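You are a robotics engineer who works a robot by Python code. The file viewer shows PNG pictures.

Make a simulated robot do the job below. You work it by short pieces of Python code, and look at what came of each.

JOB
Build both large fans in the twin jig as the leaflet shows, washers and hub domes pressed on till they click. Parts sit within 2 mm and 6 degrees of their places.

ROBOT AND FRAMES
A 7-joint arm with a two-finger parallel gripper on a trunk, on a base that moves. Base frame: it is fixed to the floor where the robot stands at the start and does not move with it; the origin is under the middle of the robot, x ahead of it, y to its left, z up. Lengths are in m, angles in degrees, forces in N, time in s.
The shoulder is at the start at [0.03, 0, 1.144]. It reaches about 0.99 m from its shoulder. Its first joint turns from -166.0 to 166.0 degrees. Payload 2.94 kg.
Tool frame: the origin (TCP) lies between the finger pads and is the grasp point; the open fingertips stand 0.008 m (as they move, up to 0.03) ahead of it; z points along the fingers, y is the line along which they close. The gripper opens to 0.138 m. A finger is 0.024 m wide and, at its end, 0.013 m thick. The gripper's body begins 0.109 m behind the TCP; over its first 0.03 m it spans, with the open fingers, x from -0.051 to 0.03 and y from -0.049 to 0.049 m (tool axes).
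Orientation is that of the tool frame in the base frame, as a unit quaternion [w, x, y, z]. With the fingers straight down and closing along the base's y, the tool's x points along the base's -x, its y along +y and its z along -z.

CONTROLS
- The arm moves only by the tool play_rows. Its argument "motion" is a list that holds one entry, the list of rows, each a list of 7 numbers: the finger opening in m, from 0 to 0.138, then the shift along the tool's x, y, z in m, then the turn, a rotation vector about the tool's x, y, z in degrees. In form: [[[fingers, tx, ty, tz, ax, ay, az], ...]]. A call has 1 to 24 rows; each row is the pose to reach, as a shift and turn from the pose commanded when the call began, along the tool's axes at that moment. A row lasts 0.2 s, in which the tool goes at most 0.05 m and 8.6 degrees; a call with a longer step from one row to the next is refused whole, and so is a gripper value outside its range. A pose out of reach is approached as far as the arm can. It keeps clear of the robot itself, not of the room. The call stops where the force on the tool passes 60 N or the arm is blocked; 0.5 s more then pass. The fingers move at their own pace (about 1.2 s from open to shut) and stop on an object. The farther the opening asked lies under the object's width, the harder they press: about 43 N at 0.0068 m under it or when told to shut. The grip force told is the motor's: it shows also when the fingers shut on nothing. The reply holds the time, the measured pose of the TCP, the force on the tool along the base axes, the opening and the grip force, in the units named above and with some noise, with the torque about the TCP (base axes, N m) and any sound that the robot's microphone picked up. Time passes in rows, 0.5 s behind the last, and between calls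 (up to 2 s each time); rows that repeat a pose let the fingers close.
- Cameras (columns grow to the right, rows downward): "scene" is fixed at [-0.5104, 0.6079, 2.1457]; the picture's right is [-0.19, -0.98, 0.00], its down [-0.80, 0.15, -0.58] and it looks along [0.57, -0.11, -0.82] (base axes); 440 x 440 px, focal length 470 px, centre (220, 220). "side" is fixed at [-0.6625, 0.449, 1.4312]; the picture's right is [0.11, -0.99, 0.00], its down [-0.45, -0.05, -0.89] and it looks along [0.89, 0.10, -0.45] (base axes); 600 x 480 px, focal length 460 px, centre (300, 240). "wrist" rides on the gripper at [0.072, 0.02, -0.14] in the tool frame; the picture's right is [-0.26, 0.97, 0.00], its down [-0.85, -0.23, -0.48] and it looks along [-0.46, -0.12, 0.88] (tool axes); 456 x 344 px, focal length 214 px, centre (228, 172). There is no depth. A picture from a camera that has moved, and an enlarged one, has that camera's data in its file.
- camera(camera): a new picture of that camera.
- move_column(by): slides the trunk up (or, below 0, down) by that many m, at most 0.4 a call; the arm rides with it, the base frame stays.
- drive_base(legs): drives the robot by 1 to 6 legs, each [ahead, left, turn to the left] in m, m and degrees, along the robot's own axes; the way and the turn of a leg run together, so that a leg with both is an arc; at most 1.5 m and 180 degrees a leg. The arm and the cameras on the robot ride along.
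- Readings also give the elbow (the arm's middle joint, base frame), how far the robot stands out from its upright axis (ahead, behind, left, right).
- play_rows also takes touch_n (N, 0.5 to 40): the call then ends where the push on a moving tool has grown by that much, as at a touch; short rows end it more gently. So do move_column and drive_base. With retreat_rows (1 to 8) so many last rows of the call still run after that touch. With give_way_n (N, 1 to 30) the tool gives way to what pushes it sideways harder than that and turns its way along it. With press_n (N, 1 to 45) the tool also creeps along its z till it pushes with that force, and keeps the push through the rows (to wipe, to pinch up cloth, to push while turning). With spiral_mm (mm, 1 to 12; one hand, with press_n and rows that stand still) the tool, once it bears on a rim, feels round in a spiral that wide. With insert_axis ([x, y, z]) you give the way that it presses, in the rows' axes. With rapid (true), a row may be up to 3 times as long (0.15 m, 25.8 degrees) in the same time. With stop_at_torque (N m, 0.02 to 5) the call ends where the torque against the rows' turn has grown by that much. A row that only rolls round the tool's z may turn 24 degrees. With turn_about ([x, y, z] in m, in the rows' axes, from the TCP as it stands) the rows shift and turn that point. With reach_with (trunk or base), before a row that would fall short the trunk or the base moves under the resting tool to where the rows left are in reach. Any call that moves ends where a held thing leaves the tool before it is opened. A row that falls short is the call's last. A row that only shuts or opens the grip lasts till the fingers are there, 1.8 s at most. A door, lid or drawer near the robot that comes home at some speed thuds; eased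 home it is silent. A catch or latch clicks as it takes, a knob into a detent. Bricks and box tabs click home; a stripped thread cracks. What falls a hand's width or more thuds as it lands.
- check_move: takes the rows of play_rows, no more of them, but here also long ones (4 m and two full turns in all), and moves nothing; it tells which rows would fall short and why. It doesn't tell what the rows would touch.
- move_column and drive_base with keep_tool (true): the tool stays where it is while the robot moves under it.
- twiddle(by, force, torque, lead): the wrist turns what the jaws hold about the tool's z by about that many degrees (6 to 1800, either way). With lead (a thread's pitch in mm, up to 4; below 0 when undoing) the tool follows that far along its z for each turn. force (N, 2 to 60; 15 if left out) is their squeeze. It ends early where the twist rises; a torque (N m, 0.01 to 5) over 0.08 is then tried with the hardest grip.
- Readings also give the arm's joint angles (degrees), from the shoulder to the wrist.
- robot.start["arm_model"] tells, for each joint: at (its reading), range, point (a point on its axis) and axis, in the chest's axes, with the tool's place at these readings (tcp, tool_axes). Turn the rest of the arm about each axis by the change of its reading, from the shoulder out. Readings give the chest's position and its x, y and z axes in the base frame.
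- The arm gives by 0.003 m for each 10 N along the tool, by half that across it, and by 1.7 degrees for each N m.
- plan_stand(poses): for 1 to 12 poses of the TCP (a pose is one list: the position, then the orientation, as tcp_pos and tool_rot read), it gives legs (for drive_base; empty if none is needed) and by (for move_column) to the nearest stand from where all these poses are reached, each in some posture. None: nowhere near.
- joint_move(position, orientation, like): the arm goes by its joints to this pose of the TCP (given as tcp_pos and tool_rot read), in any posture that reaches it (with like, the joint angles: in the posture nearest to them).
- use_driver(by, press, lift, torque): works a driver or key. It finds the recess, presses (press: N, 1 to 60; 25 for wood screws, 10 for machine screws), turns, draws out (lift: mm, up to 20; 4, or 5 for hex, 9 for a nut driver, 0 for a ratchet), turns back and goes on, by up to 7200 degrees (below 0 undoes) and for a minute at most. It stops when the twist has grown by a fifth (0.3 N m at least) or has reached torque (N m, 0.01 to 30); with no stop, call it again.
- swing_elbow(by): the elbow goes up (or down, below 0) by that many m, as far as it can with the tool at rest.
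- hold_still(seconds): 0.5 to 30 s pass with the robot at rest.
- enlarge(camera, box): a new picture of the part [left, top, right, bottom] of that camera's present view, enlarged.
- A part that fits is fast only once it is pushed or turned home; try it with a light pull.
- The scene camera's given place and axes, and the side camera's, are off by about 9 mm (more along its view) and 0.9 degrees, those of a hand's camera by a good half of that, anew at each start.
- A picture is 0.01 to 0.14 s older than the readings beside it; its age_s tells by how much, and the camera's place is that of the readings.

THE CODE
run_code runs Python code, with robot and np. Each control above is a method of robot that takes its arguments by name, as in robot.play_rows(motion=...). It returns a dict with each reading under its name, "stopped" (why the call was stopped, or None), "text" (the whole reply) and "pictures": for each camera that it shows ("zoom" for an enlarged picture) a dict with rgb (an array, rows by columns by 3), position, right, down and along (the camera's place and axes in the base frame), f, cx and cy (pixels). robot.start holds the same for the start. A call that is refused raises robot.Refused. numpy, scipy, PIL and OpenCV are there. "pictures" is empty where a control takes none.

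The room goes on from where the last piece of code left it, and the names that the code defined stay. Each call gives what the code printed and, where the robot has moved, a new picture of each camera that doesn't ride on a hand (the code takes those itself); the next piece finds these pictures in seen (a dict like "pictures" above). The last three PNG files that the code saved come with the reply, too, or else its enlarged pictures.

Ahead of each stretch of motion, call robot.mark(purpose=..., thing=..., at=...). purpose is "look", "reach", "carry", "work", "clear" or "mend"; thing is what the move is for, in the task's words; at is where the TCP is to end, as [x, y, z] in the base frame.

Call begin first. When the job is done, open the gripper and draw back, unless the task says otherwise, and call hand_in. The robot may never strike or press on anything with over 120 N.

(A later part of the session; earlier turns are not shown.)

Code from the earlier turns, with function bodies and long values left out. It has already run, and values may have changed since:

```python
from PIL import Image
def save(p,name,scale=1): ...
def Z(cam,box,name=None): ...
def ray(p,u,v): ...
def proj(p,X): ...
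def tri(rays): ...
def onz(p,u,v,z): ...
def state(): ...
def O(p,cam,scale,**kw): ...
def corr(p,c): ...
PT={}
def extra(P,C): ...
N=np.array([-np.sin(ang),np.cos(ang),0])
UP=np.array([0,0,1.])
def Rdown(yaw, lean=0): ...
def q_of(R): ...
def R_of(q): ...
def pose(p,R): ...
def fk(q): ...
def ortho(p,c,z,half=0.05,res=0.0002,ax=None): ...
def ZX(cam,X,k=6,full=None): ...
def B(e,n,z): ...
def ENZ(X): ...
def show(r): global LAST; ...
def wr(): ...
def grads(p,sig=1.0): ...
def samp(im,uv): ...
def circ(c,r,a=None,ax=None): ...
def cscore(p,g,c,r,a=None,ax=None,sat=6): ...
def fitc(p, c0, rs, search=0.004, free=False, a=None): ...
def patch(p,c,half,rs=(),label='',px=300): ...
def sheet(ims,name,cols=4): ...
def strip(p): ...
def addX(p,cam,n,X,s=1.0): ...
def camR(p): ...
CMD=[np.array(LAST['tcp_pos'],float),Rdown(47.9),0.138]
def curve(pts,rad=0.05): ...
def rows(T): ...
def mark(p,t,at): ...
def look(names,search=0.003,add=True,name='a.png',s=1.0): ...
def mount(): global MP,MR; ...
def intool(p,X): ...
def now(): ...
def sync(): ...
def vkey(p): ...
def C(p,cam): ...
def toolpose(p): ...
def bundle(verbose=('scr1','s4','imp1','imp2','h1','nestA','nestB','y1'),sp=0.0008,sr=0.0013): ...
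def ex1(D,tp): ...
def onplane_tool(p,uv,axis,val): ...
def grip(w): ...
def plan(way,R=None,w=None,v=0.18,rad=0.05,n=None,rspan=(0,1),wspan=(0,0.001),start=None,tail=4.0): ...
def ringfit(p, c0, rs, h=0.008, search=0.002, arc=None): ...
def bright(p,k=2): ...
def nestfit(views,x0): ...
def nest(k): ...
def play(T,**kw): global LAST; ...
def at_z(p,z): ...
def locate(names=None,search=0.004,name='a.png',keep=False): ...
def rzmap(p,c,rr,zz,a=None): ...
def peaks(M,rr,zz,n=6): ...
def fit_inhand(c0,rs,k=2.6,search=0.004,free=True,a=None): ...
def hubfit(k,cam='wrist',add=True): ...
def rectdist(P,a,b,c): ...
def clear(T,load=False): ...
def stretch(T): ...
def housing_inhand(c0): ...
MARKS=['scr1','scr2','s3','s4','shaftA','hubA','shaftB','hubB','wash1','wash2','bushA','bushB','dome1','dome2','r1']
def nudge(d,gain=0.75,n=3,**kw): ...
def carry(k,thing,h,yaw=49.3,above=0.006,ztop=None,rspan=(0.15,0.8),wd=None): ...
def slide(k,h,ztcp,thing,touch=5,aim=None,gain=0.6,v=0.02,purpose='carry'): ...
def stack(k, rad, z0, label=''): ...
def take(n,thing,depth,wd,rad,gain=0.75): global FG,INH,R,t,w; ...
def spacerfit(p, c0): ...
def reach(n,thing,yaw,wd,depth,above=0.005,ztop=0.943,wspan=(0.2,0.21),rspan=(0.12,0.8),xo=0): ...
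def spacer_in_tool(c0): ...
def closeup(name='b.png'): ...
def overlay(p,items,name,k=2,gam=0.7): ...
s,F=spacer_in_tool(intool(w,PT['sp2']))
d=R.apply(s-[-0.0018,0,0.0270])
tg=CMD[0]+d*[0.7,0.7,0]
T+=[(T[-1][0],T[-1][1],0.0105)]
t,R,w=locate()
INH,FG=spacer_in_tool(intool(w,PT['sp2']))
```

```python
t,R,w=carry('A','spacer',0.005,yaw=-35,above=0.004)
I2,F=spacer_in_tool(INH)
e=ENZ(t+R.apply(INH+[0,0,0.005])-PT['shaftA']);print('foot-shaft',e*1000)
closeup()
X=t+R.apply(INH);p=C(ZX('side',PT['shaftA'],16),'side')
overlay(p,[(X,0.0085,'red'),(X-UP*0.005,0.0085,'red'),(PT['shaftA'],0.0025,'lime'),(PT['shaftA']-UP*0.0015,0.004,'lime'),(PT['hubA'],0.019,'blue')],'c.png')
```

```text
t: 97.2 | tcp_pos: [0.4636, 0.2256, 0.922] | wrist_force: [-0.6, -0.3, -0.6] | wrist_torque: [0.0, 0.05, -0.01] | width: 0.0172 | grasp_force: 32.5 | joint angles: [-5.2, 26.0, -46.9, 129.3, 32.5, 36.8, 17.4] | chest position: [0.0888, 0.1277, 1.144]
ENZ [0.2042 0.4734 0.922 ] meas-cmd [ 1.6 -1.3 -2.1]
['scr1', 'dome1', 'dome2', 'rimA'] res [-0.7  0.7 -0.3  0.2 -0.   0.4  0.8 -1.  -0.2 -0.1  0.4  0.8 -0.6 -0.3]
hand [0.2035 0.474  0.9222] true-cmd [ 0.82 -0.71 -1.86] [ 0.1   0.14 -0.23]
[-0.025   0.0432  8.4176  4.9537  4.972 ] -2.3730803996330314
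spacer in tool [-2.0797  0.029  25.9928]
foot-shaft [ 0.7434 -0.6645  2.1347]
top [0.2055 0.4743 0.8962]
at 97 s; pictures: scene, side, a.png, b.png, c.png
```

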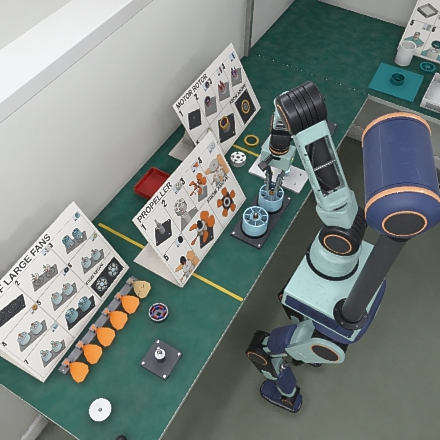

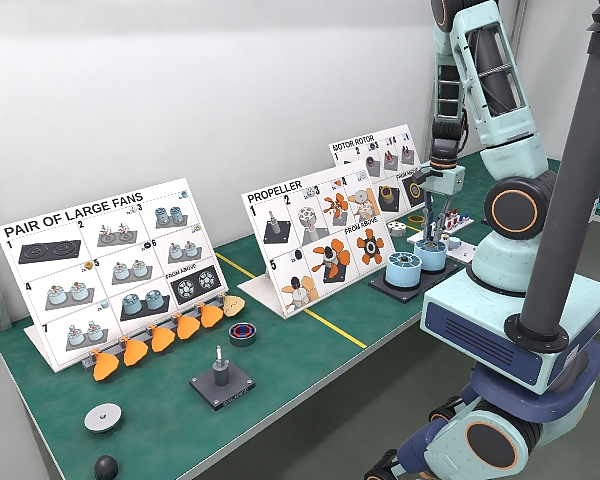

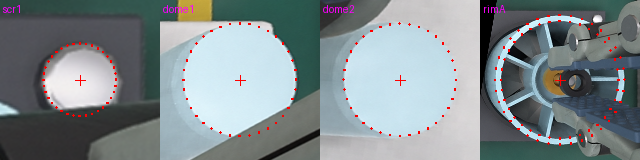

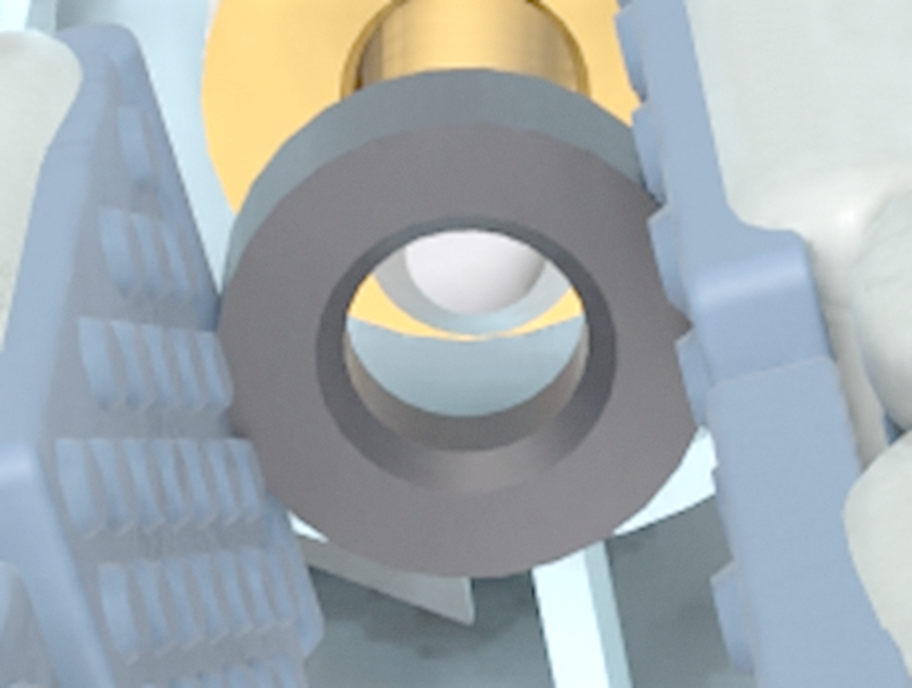

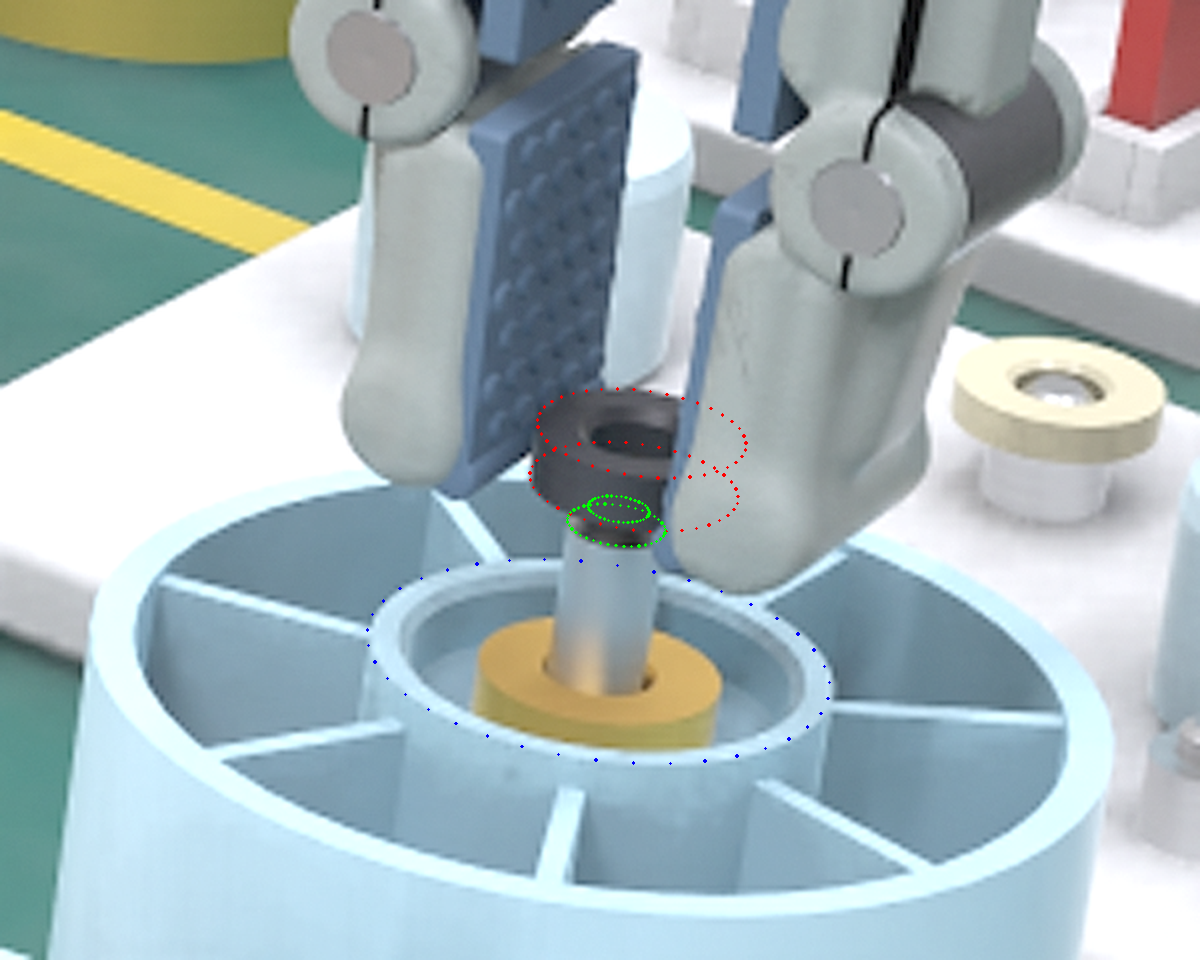

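```python
def shaft_off(k):
    X=t+R.apply(INH);p6=C(ZX('wrist',X,6),'wrist');s,rs,sc=fitc(p6,PT['shaft'+k],[0.0025],0.0015,True)
    print('shaft-part',ENZ(s-X)*1000,'shaft',ENZ(s),rs[0][0]*1000,round(sc,1));return s-X
tg=CMD[0]+B(-0.0003,0.00025,0);tg[2]=0.8891+0.031-0.0008
mark('carry','spacer',tg);r=play(plan([tg],n=3,tail=3),touch_n=6)
t,R,w=locate([m for m in MARKS if m!='shaftA']);d=shaft_off('A');closeup()
```

```text
t: 98.2 | tcp_pos: [0.4636, 0.2286, 0.9192] | wrist_force: [-0.6, 0.1, 0.7] | wrist_torque: [-0.06, -0.02, 0.01] | width: 0.0172 | grasp_force: 32.8 | joint angles: [-4.8, 26.6, -46.2, 129.2, 33.2, 36.3, 17.1] | chest position: [0.0887, 0.1277, 1.144]
ENZ [0.2023 0.4757 0.9192] meas-cmd [-0.1  0.7 -0.1]
['scr1', 'scr2', 'dome1', 'dome2', 'rimA'] res [ 0.3  0.   6.7 11.1 -0.8  0.2 -0.4  0.1  0.1 -1.5 -0.3 -0.1  0.3  0.6 -0.3  0.7]
hand [0.203  0.4758 0.9173] true-cmd [ 0.7   0.81 -1.96] [-0.   -0.01 -0.27]
shaft-part [-0.4644 -0.8115 -2.2553] shaft [0.2047 0.4752 0.8891] 2.5740674605380396 3.5
top [0.2051 0.476  0.8913]
at 98 s; pictures: scene, side, a.png, b.png
```

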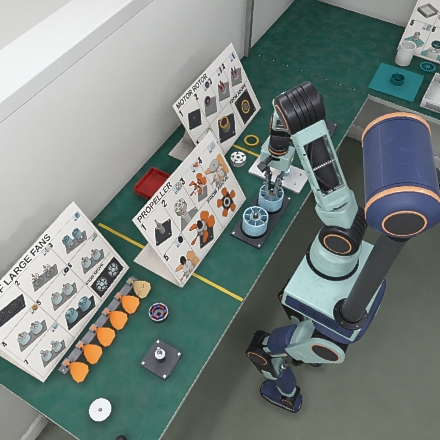

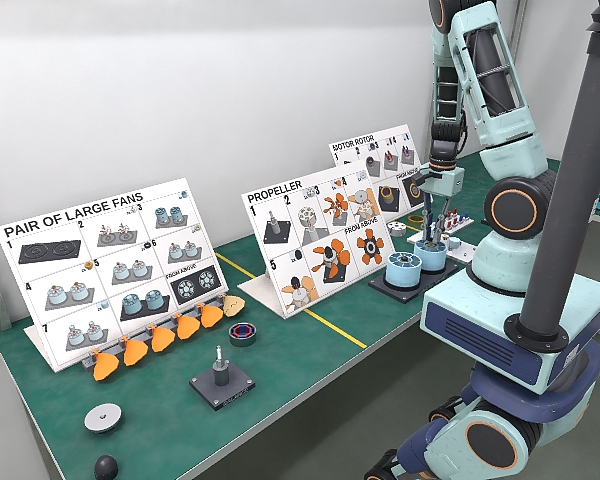

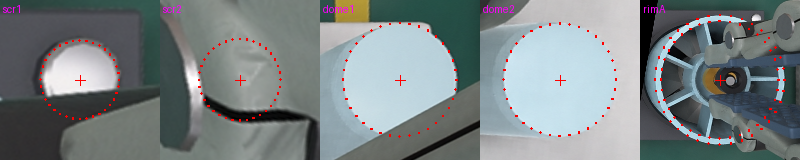

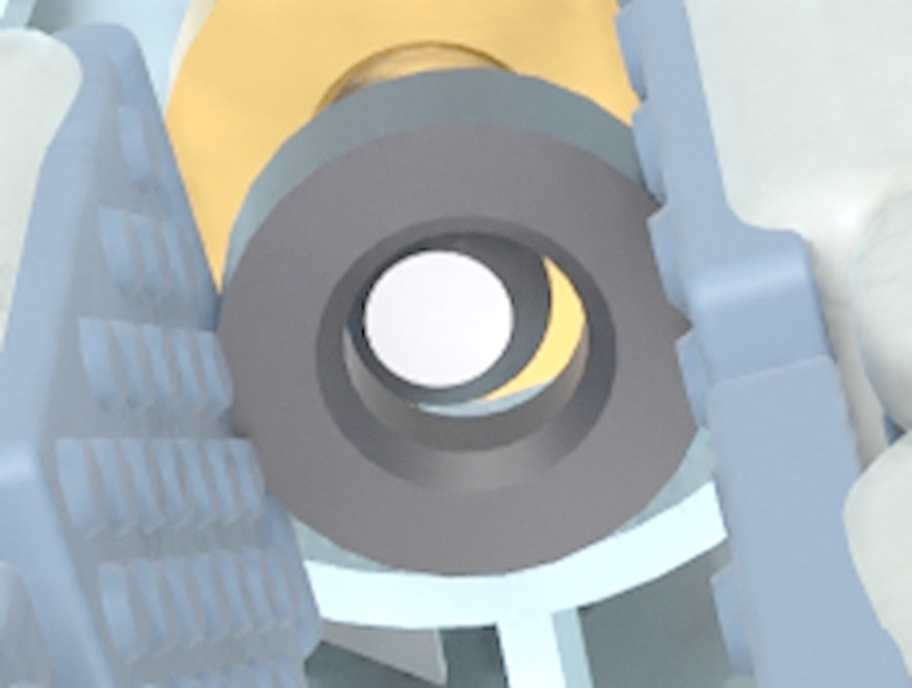

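```python
a=CMD[0]+B(-0.00025,-0.00085,0);tg=at_z(a,0.9066)+N*0.0003
mark('carry','spacer',tg)
T=[(a,CMD[1],CMD[2])];T+=plan([a-UP*0.004,tg],v=0.015,tail=3,start=T[0],rad=0.001)
r=play(T,touch_n=16)
t,R,w=locate([m for m in MARKS if m!='scr2']);closeup();save(ZX('side',PT['shaftA'],12),'c.png')
```

```text
t: 100.0 | tcp_pos: [0.4623, 0.2263, 0.9073] | wrist_force: [-0.7, 0.8, 0.2] | wrist_torque: [0.0, 0.01, -0.01] | width: 0.0172 | grasp_force: 32.3 | joint angles: [-3.1, 27.9, -44.1, 129.8, 35.3, 34.6, 15.3] | chest position: [0.0887, 0.1278, 1.144]
ENZ [0.2028 0.4731 0.9073] meas-cmd [ 0.7 -1.4  0.7]
['scr1', 'shaftA', 'dome1', 'dome2'] res [-0.2 -0.4  0.7  1.7  0.2 -0.5 -0.4 -0.8  0.9  0.  -0.3  1.7 -0.4  2.3]
hand [0.2023 0.4747 0.9052] true-cmd [ 0.24  0.21 -1.38] [-0.    0.03 -0.2 ]
top [0.2044 0.4748 0.8792]
at 100 s; pictures: scene, side, a.png, b.png, c.png
```

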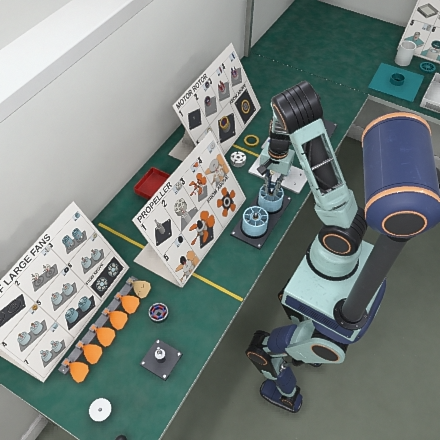

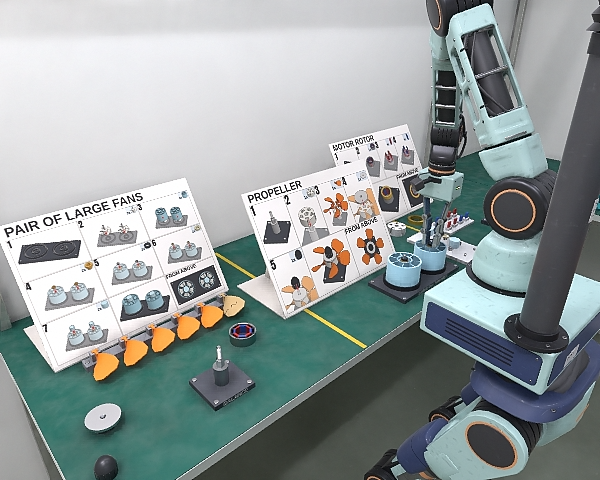

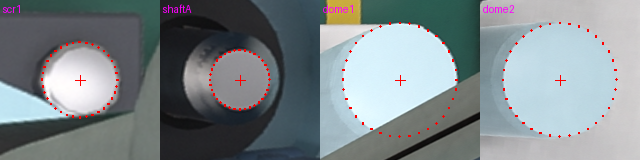

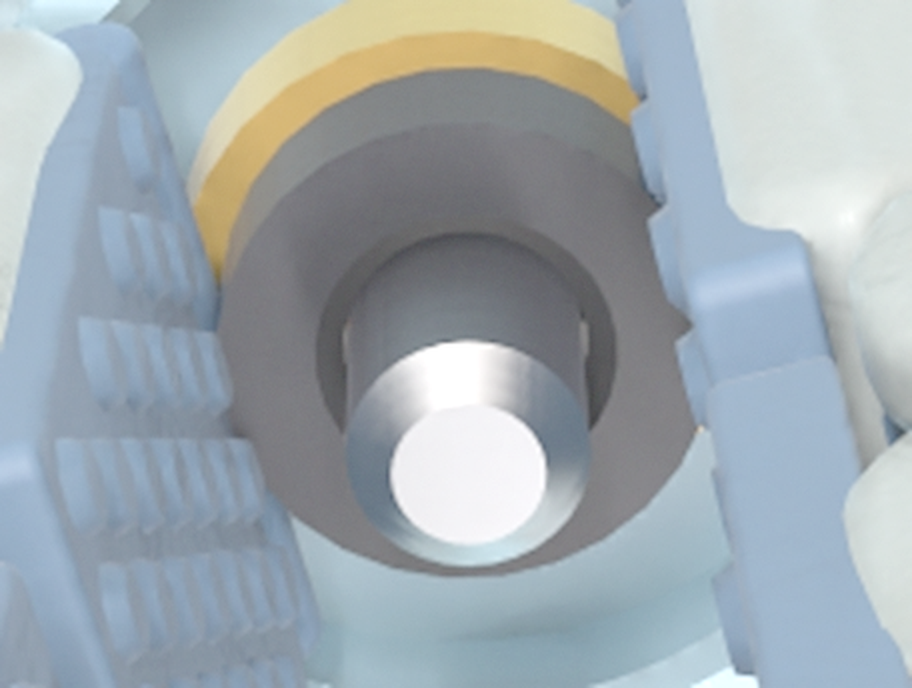

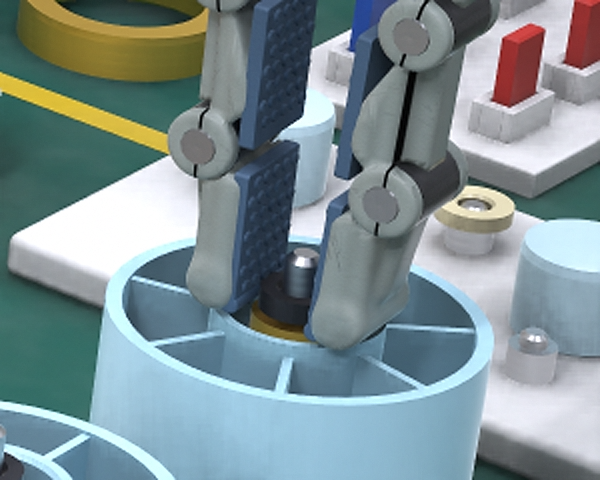

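```python
mark('clear','spacer',CMD[0]);r=grip(0.0285)
TIP=0.0306
t,R,w=reach('wash2','washer',-12,0.0285,0.005,above=0.006,ztop=0.945)
s,F,im=fit_inhand(intool(w,PT['wash2']),[0.0098],k=4.5,search=0.002);save(F,'b.png',1.5)
save(ZX('side',(PT['shaftA']+PT['wash2'])/2,8),'c.png',1.5)
```

```text
t: 100.5 | tcp_pos: [0.4635, 0.2272, 0.9068] | wrist_force: [0.0, 1.1, 2.3] | mean force: [0.51, 0.6, 1.67] | wrist_torque: [0.04, 0.0, 0.01] | width: 0.0289 | grasp_force: 0.2 | joint angles: [-3.2, 27.9, -44.2, 129.7, 35.2, 34.7, 15.4] | chest position: [0.0887, 0.1278, 1.144]
ENZ [0.2031 0.4746 0.9068] meas-cmd [1.  0.1 0.2]
t: 103.4 | tcp_pos: [0.6404, 0.1502, 0.8529] | wrist_force: [0.7, -1.0, 0.5] | wrist_torque: [0.0, -0.03, 0.02] | width: 0.0289 | grasp_force: 0.0 | joint angles: [24.7, 50.7, -32.7, 94.9, 35.8, 45.2, -14.0] | chest position: [0.0888, 0.1278, 1.1445]
ENZ [0.3874 0.5316 0.8529] meas-cmd [ 1.6 -0.1  0.4]
['wash1', 'wash2', 'dome1', 'dome2', 'r1'] res [ 0.3  0.7 -0.2 -0.3  0.1 -0.6 -0.3 -0.  -0.   0.1  0.1 -0.1 -0.1 -0.2 -0.7  0.7]
hand [0.3865 0.5306 0.8514] true-cmd [ 0.76 -1.11 -1.05] [-0.05 -0.23  0.04]
wash2 in tool [ 0.2247  1.4238 30.5452]
in hand [ 0.1614  1.4238 30.5454] [9.8222] 1.85
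at 103 s; pictures: scene, side, a.png, b.png, c.png
```

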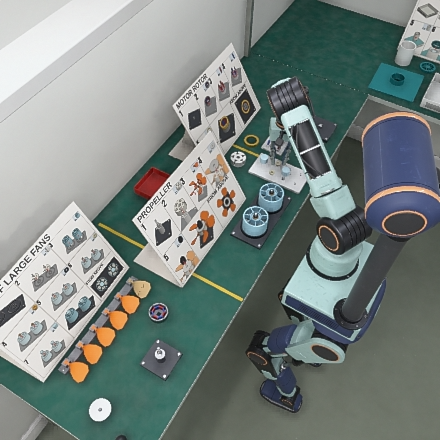

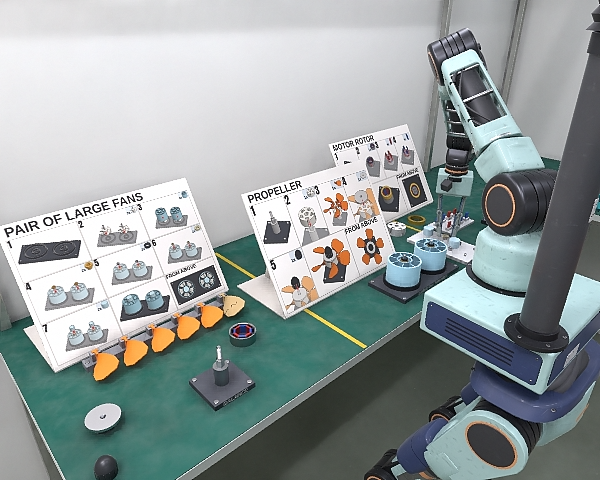

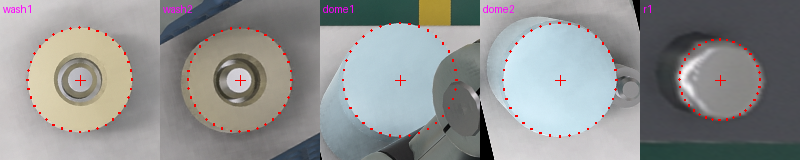

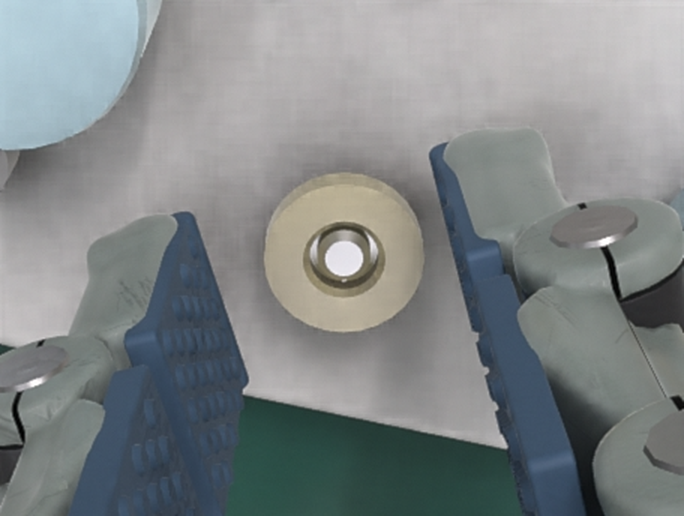

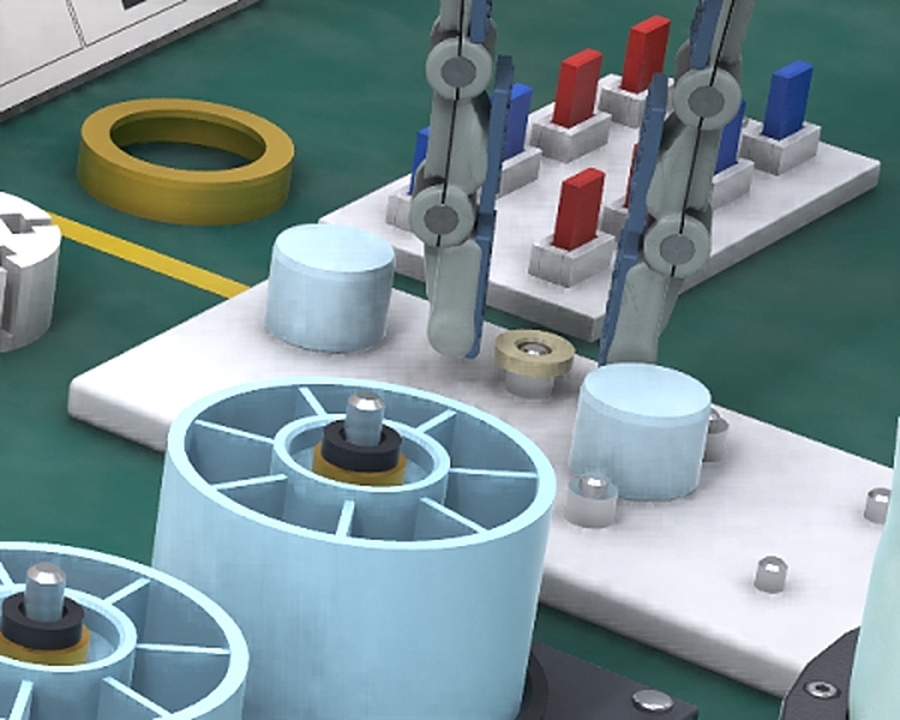

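```python
def take2(n,thing,ztool,wd,rad,gain=0.6,tol=0.0007):
    global INH,FG,t,R,w
    tg=PT[n]+UP*ztool;mark('reach',thing,tg)
    c=CMD[0]+(tg-t)*[gain,gain,0];c[2]=tg[2]+0.0003
    r=play(plan([c],n=3,tail=3))
    t,R,w=locate();s,F,im=fit_inhand(intool(w,PT[n]),rad,k=4.5,search=0.002)
    T=[]
    if abs(s[1])>tol or abs(s[2]-ztool)>0.001:
        c=CMD[0]+R.apply([0,s[1]*0.8,s[2]-ztool]);T=[(c,CMD[1],CMD[2])]*2
    r=play(T+[(c,CMD[1],wd)])
    if n in MARKS: MARKS.remove(n)
    t,R,w=locate();print('was',intool(w,PT[n])*1000)
    INH,FG,im=fit_inhand(intool(w,PT[n]),rad,k=4.5,search=0.0025);save(FG,'b.png',1.5)
take2('wash2','washer',0.0252,0.011,[0.0098])
```

```text
t: 104.3 | tcp_pos: [0.6394, 0.1513, 0.8469] | wrist_force: [-1.4, 0.6, 0.7] | wrist_torque: [0.01, -0.01, 0.02] | width: 0.0289 | grasp_force: 0.1 | joint angles: [24.8, 51.2, -32.3, 95.0, 36.1, 44.6, -14.0] | chest position: [0.0887, 0.1278, 1.1445]
ENZ [0.3859 0.5318 0.8469] meas-cmd [ 0.6 -0.6  0.5]
['wash1', 'wash2', 'dome1', 'dome2', 'r1'] res [ 0.5  0.7 -0.1 -0.4  0.1 -0.2 -0.3 -0.3 -0.3  0.2  0.  -0.   0.2  1.  -0.7 -0.4]
hand [0.3853 0.5313 0.8459] true-cmd [-0.01 -1.07 -0.49] [-0.08 -0.21  0.04]
in hand [-0.608   0.1893 25.009 ] [9.8227] 2.14
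t: 105.1 | tcp_pos: [0.6394, 0.1514, 0.8468] | wrist_force: [1.1, 0.1, -0.4] | mean force: [-0.04, 0.16, 0.02] | wrist_torque: [0.01, 0.03, -0.02] | width: 0.0192 | grasp_force: 31.1 | joint angles: [24.8, 51.2, -32.3, 95.0, 36.1, 44.6, -14.0] | chest position: [0.0888, 0.1278, 1.1445]
ENZ [0.3859 0.5318 0.8468] meas-cmd [ 0.6 -0.5  0.4]
['wash1', 'dome1', 'dome2', 'r1'] res [ 0.3  0.6  0.1 -0.4 -0.3 -0.5 -0.3  0.2 -0.   0.   0.1  1.1 -0.6 -0.5]
hand [0.3853 0.5315 0.8457] true-cmd [-0.05 -0.86 -0.61] [-0.07 -0.21  0.05]
was [-0.4703 -0.0063 24.895 ]
in hand [-0.6562 -0.0389 24.8956] [9.7806] 1.57
at 105 s; pictures: scene, side, a.png, b.png
```

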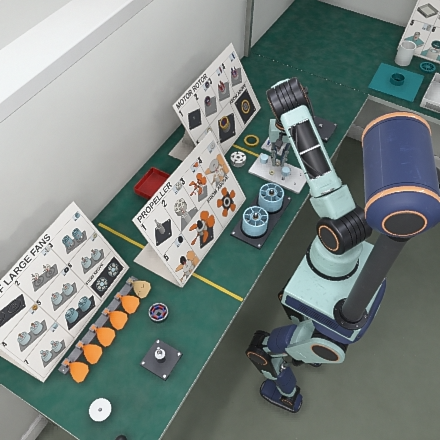

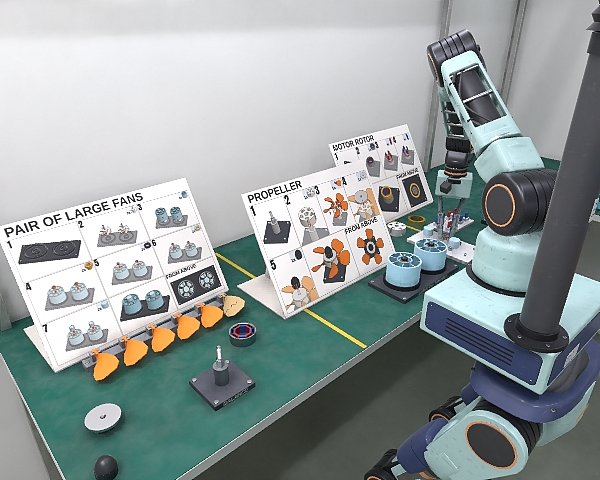

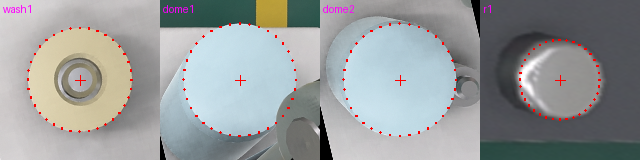

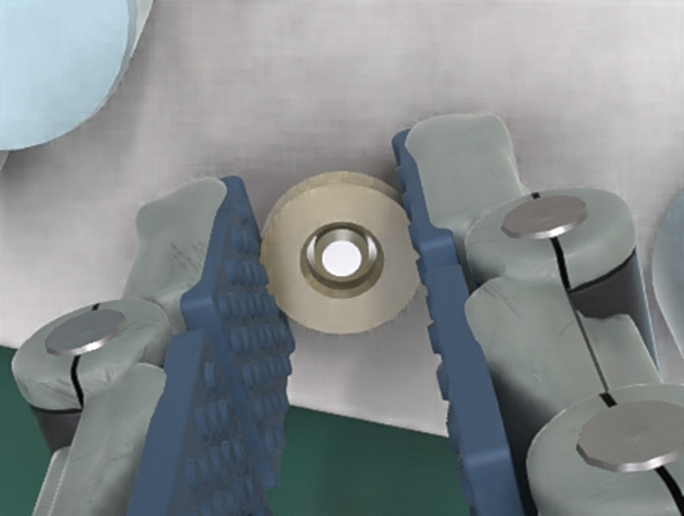

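```python
t,R,w=carry('B','washer',0.004,yaw=-12,above=0.004,wd=0.0)
I2,F,im=fit_inhand(INH,[0.0098],k=4.5,search=0.002)
e=ENZ(t+R.apply(INH+[0,0,0.004])-PT['shaftB']);print('foot-shaft',e*1000)
def closeup(name='b.png',gam=0.8):
    X=t+R.apply(INH);p0=ZX('wrist',X,10)
    g=np.clip((np.asarray(p0['rgb']).astype(float)/255)**gam*260,0,255).astype(np.uint8);Image.fromarray(g).resize((684,516),Image.LANCZOS).save(name);print('top',ENZ(X))
closeup();d=shaft_off('B')
save(ZX('side',PT['shaftB'],14),'c.png')
```

```text
t: 108.6 | tcp_pos: [0.3735, 0.3034, 0.9201] | wrist_force: [-0.9, 0.4, -0.2] | wrist_torque: [0.01, -0.02, -0.02] | width: 0.0192 | grasp_force: 31.1 | joint angles: [-22.1, 17.4, -42.8, 139.5, 23.7, 29.7, 19.4] | chest position: [0.0886, 0.1277, 1.1445]
ENZ [0.0852 0.4736 0.9201] meas-cmd [ 0.4 -1.6 -1.9]
['s3', 's4', 'shaftA', 'hubA', 'wash1', 'dome1', 'dome2', 'rimA', 'rimB'] res [-0.7 -0.1 -1.3 -0.3 -0.5  0.5  0.7 -0.2 -0.4  0.  -0.2 -0.1 -0.2  0.1  1.2 -0.   0.1  0.1  0.1  0.  -0.6  0.9 -0.1 -0. ]
hand [0.0844 0.4752 0.9197] true-cmd [-0.47 -0.02 -2.31] [-0.08 -0.24  0.03]
in hand [-0.6903 -0.0315 24.8957] [9.7946] 1.69
foot-shaft [-0.3527 -0.0559  1.6939]
top [0.0851 0.4755 0.8948]
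shaft-part [ 0.1648  0.0105 -5.6938] shaft [0.0852 0.4755 0.8891] 2.5198190123946578 2.9
at 109 s; pictures: scene, side, a.png, b.png, c.png
```

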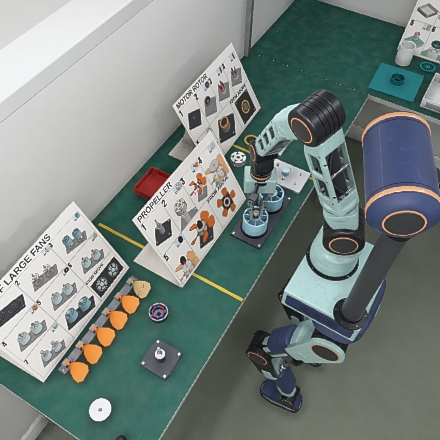

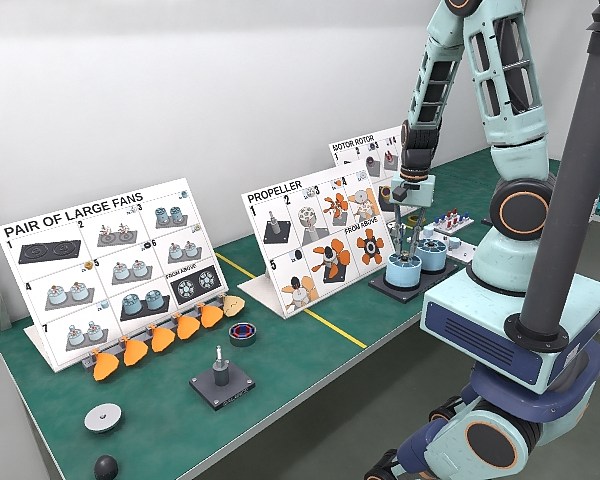

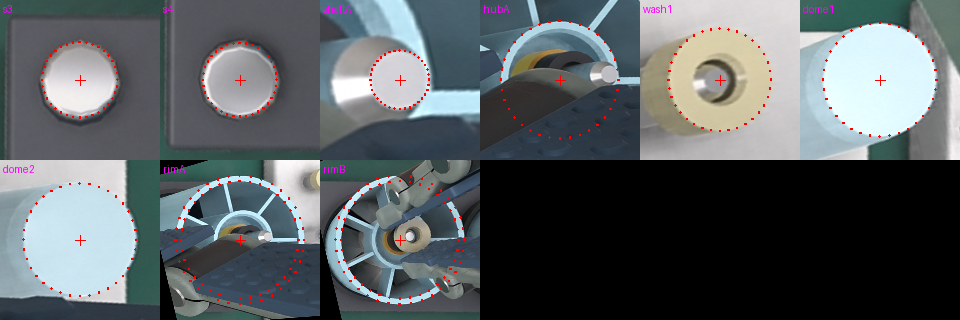

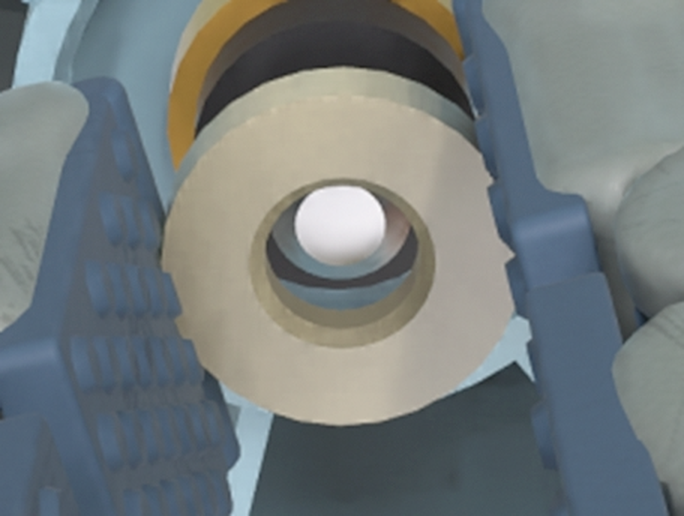

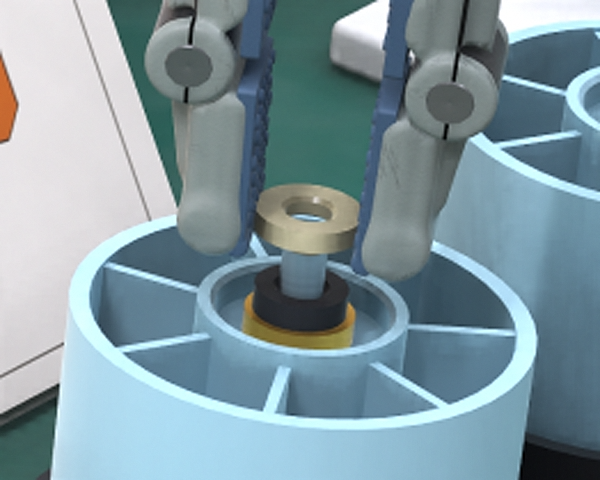

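```python
a=CMD[0]+B(-0.0002,-0.0003,-0.002);tg=at_z(a,0.9075)
mark('carry','washer',tg)
r=play(plan([a,tg],v=0.015,tail=3,rad=0.001),touch_n=16)
t,R,w=locate();I2,F,im=fit_inhand(INH,[0.0098],k=4.5,search=0.002);closeup();save(ZX('side',PT['shaftB'],14),'c.png')
```

```text
t: 110.3 | tcp_pos: [0.3731, 0.3054, 0.9099] | wrist_force: [-0.5, 0.1, 5.5] | wrist_torque: [0.02, -0.02, 0.0] | width: 0.0192 | grasp_force: 31.0 | joint angles: [-19.5, 19.4, -40.2, 139.7, 26.8, 27.8, 16.6] | chest position: [0.0885, 0.1276, 1.1447] | heard: snap
ENZ [0.0836 0.4749 0.9099] meas-cmd [-1.  -0.1  2.4]
['s3', 's4', 'shaftA', 'hubA', 'shaftB', 'wash1', 'dome2', 'rimA', 'rimB'] res [-0.4 -0.4 -1.1 -0.7 -0.5  0.4  0.8 -0.7 -0.   1.2 -0.6  0.3 -0.7  0.3  1.5 -0.5  0.2  0.1  0.5  0.  -0.2  2.3 -1.1  0.1]
hand [0.0846 0.4752 0.908 ] true-cmd [0.01 0.26 0.53] [-0.05 -0.2   0.06]
in hand [-0.6998 -0.0801 24.8958] [9.8139] 2.12
top [0.0853 0.4755 0.8831]
at 110 s; pictures: scene, side, a.png, b.png, c.png
```

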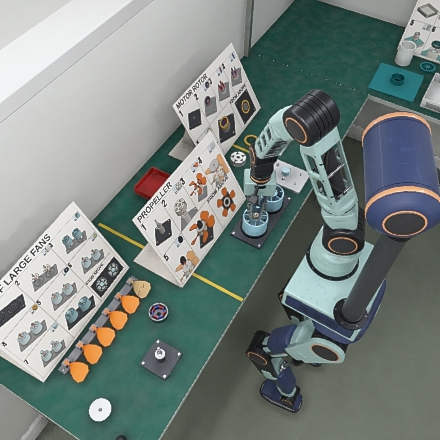

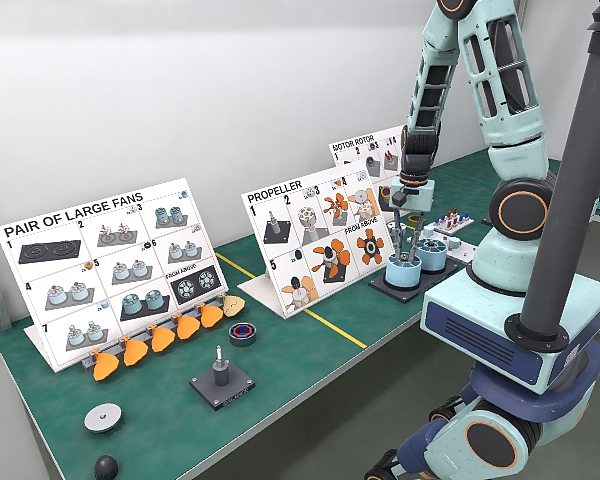

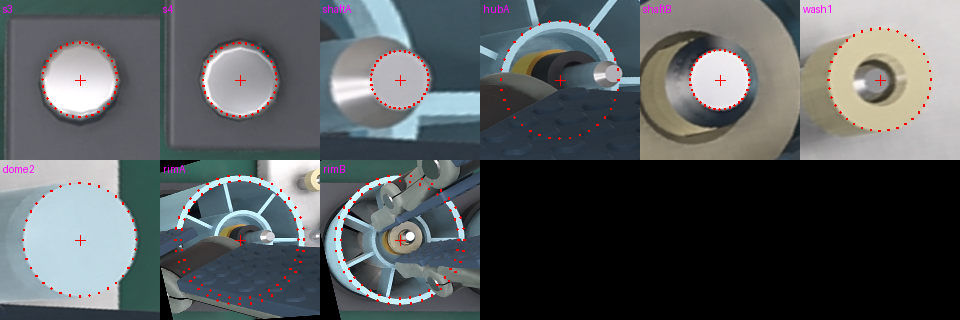

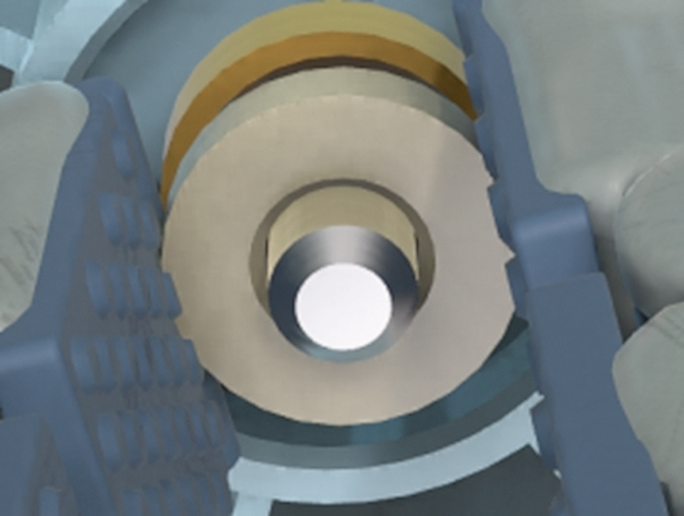

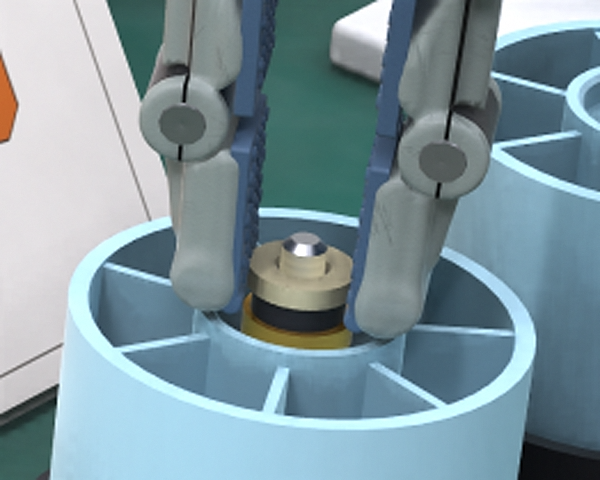

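```python
d0=shaft_off('B');z0=t[2];seat=CMD[0].copy()
def tip_px():
    p0=Z('wrist',[190,120,266,177]);return p0
P0=tip_px()
tg=seat+UP*0.0025;mark('work','washer',tg);r=play(plan([tg],n=2))
t,R,w=locate([m for m in MARKS if m[-1]!='B']);print('rose',(t[2]-z0)*1000)
P1=tip_px();Image.fromarray(np.hstack([P0['rgb'],P1['rgb']]).astype(np.uint8)).save('b.png');save(ZX('side',PT['shaftB'],14),'c.png')
```

```text
shaft-part [-0.2389 -0.0264  5.94  ] shaft [0.0851 0.4754 0.8891] 2.5421581451997426 3.3
t: 110.9 | tcp_pos: [0.3735, 0.3053, 0.9099] | wrist_force: [-0.1, 0.1, 0.5] | wrist_torque: [-0.01, -0.03, 0.0] | width: 0.0192 | grasp_force: 31.1 | joint angles: [-19.5, 19.3, -40.3, 139.7, 26.7, 27.9, 16.6] | chest position: [0.0888, 0.1278, 1.1444]
ENZ [0.0839 0.475  0.9099] meas-cmd [-0.7  0.1 -0.1]
['s3', 's4', 'shaftA', 'hubA', 'wash1', 'dome2', 'rimA'] res [-0.5 -0.1 -1.3 -0.4 -0.6  0.6  1.6 -0.2 -0.8  0.1 -0.7 -0.1  1.4 -0.2  0.3  0.  -0.4  2.4 -1.3 -0. ]
hand [0.0848 0.4753 0.9081] true-cmd [ 0.19  0.32 -1.92] [-0.09 -0.17  0.07]
rose 0.048375780886456
at 111 s; pictures: scene, side, a.png, b.png, c.png
```

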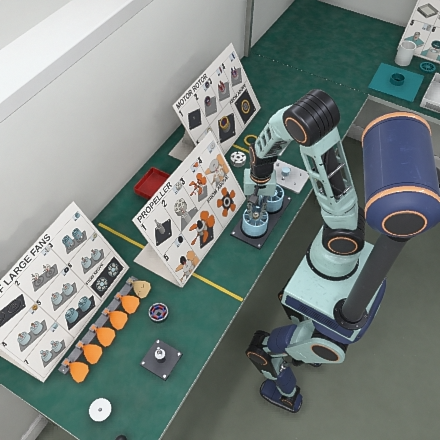

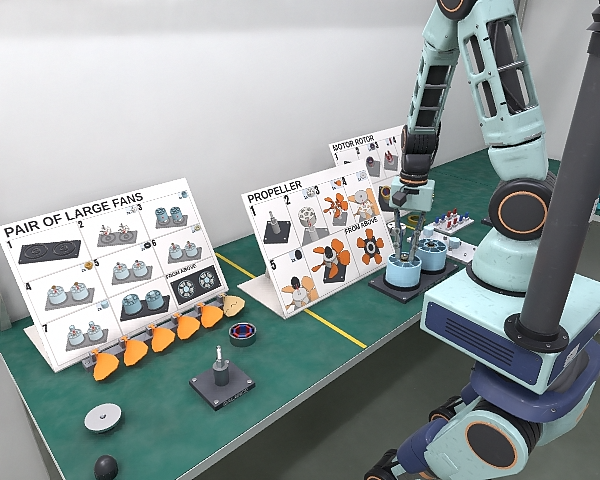

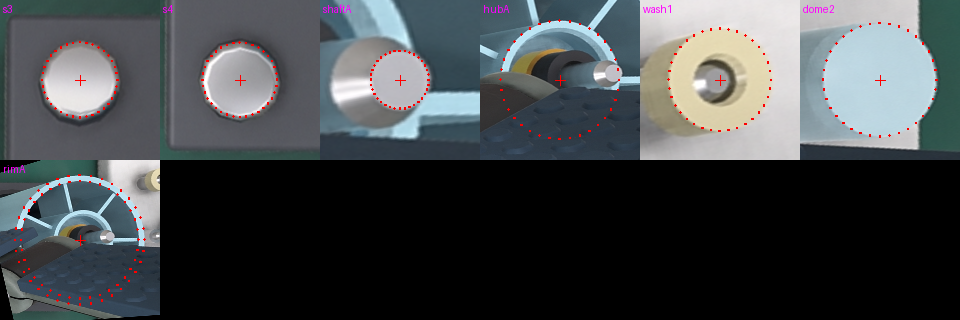

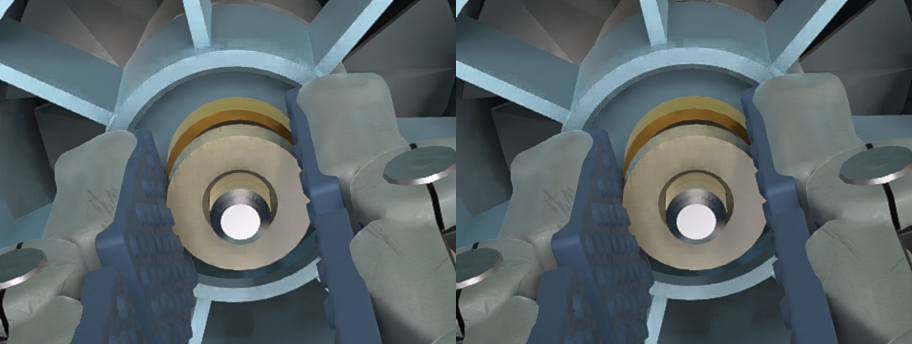

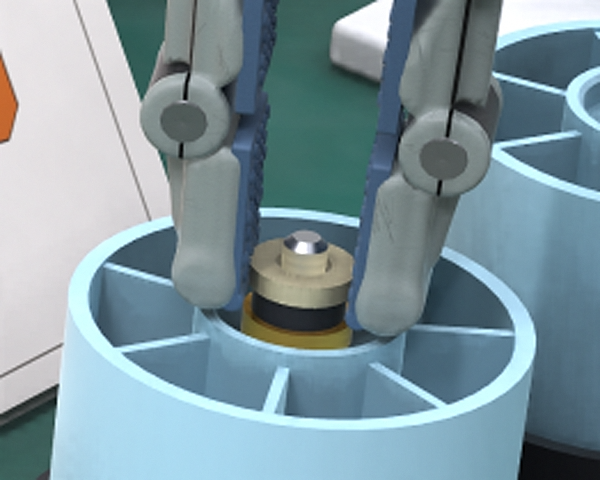

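```python
rest=CMD[0].copy();S0=ZX('side',PT['shaftB'],14)
tg=rest+UP*0.002;mark('work','washer',tg);r=play(plan([tg],n=2))
t,R,w=locate([m for m in MARKS if m[-1]!='B']);print('rose',(t[2]-z0)*1000)
P1=tip_px();Image.fromarray(np.hstack([P0['rgb'],P1['rgb']]).astype(np.uint8)).save('b.png')
Image.fromarray(np.hstack([S0['rgb'],ZX('side',PT['shaftB'],14)['rgb']]).astype(np.uint8)).save('c.png')
```

```text
t: 111.5 | tcp_pos: [0.3741, 0.3031, 0.9109] | wrist_force: [0.4, 0.6, -1.5] | wrist_torque: [0.08, 0.04, -0.02] | width: 0.0192 | grasp_force: 31.2 | joint angles: [-19.7, 18.8, -40.6, 139.9, 26.3, 28.1, 16.8] | chest position: [0.0888, 0.1278, 1.1445]
ENZ [0.0858 0.4738 0.9109] meas-cmd [ 1.2 -1.2 -1.1]
['s3', 's4', 'shaftA', 'hubA', 'wash1', 'dome2', 'rimA'] res [-0.6 -0.  -1.3 -0.5 -0.8  0.6  1.4 -0.3 -1.   0.2 -1.1  0.1  2.3 -0.2  0.2 -0.1 -0.2  2.  -1.  -0.2]
hand [0.0851 0.4745 0.9099] true-cmd [ 0.47 -0.41 -2.07] [-0.02 -0.16  0.06]
rose 1.8980360765710191
at 112 s; pictures: scene, side, a.png, b.png, c.png
```

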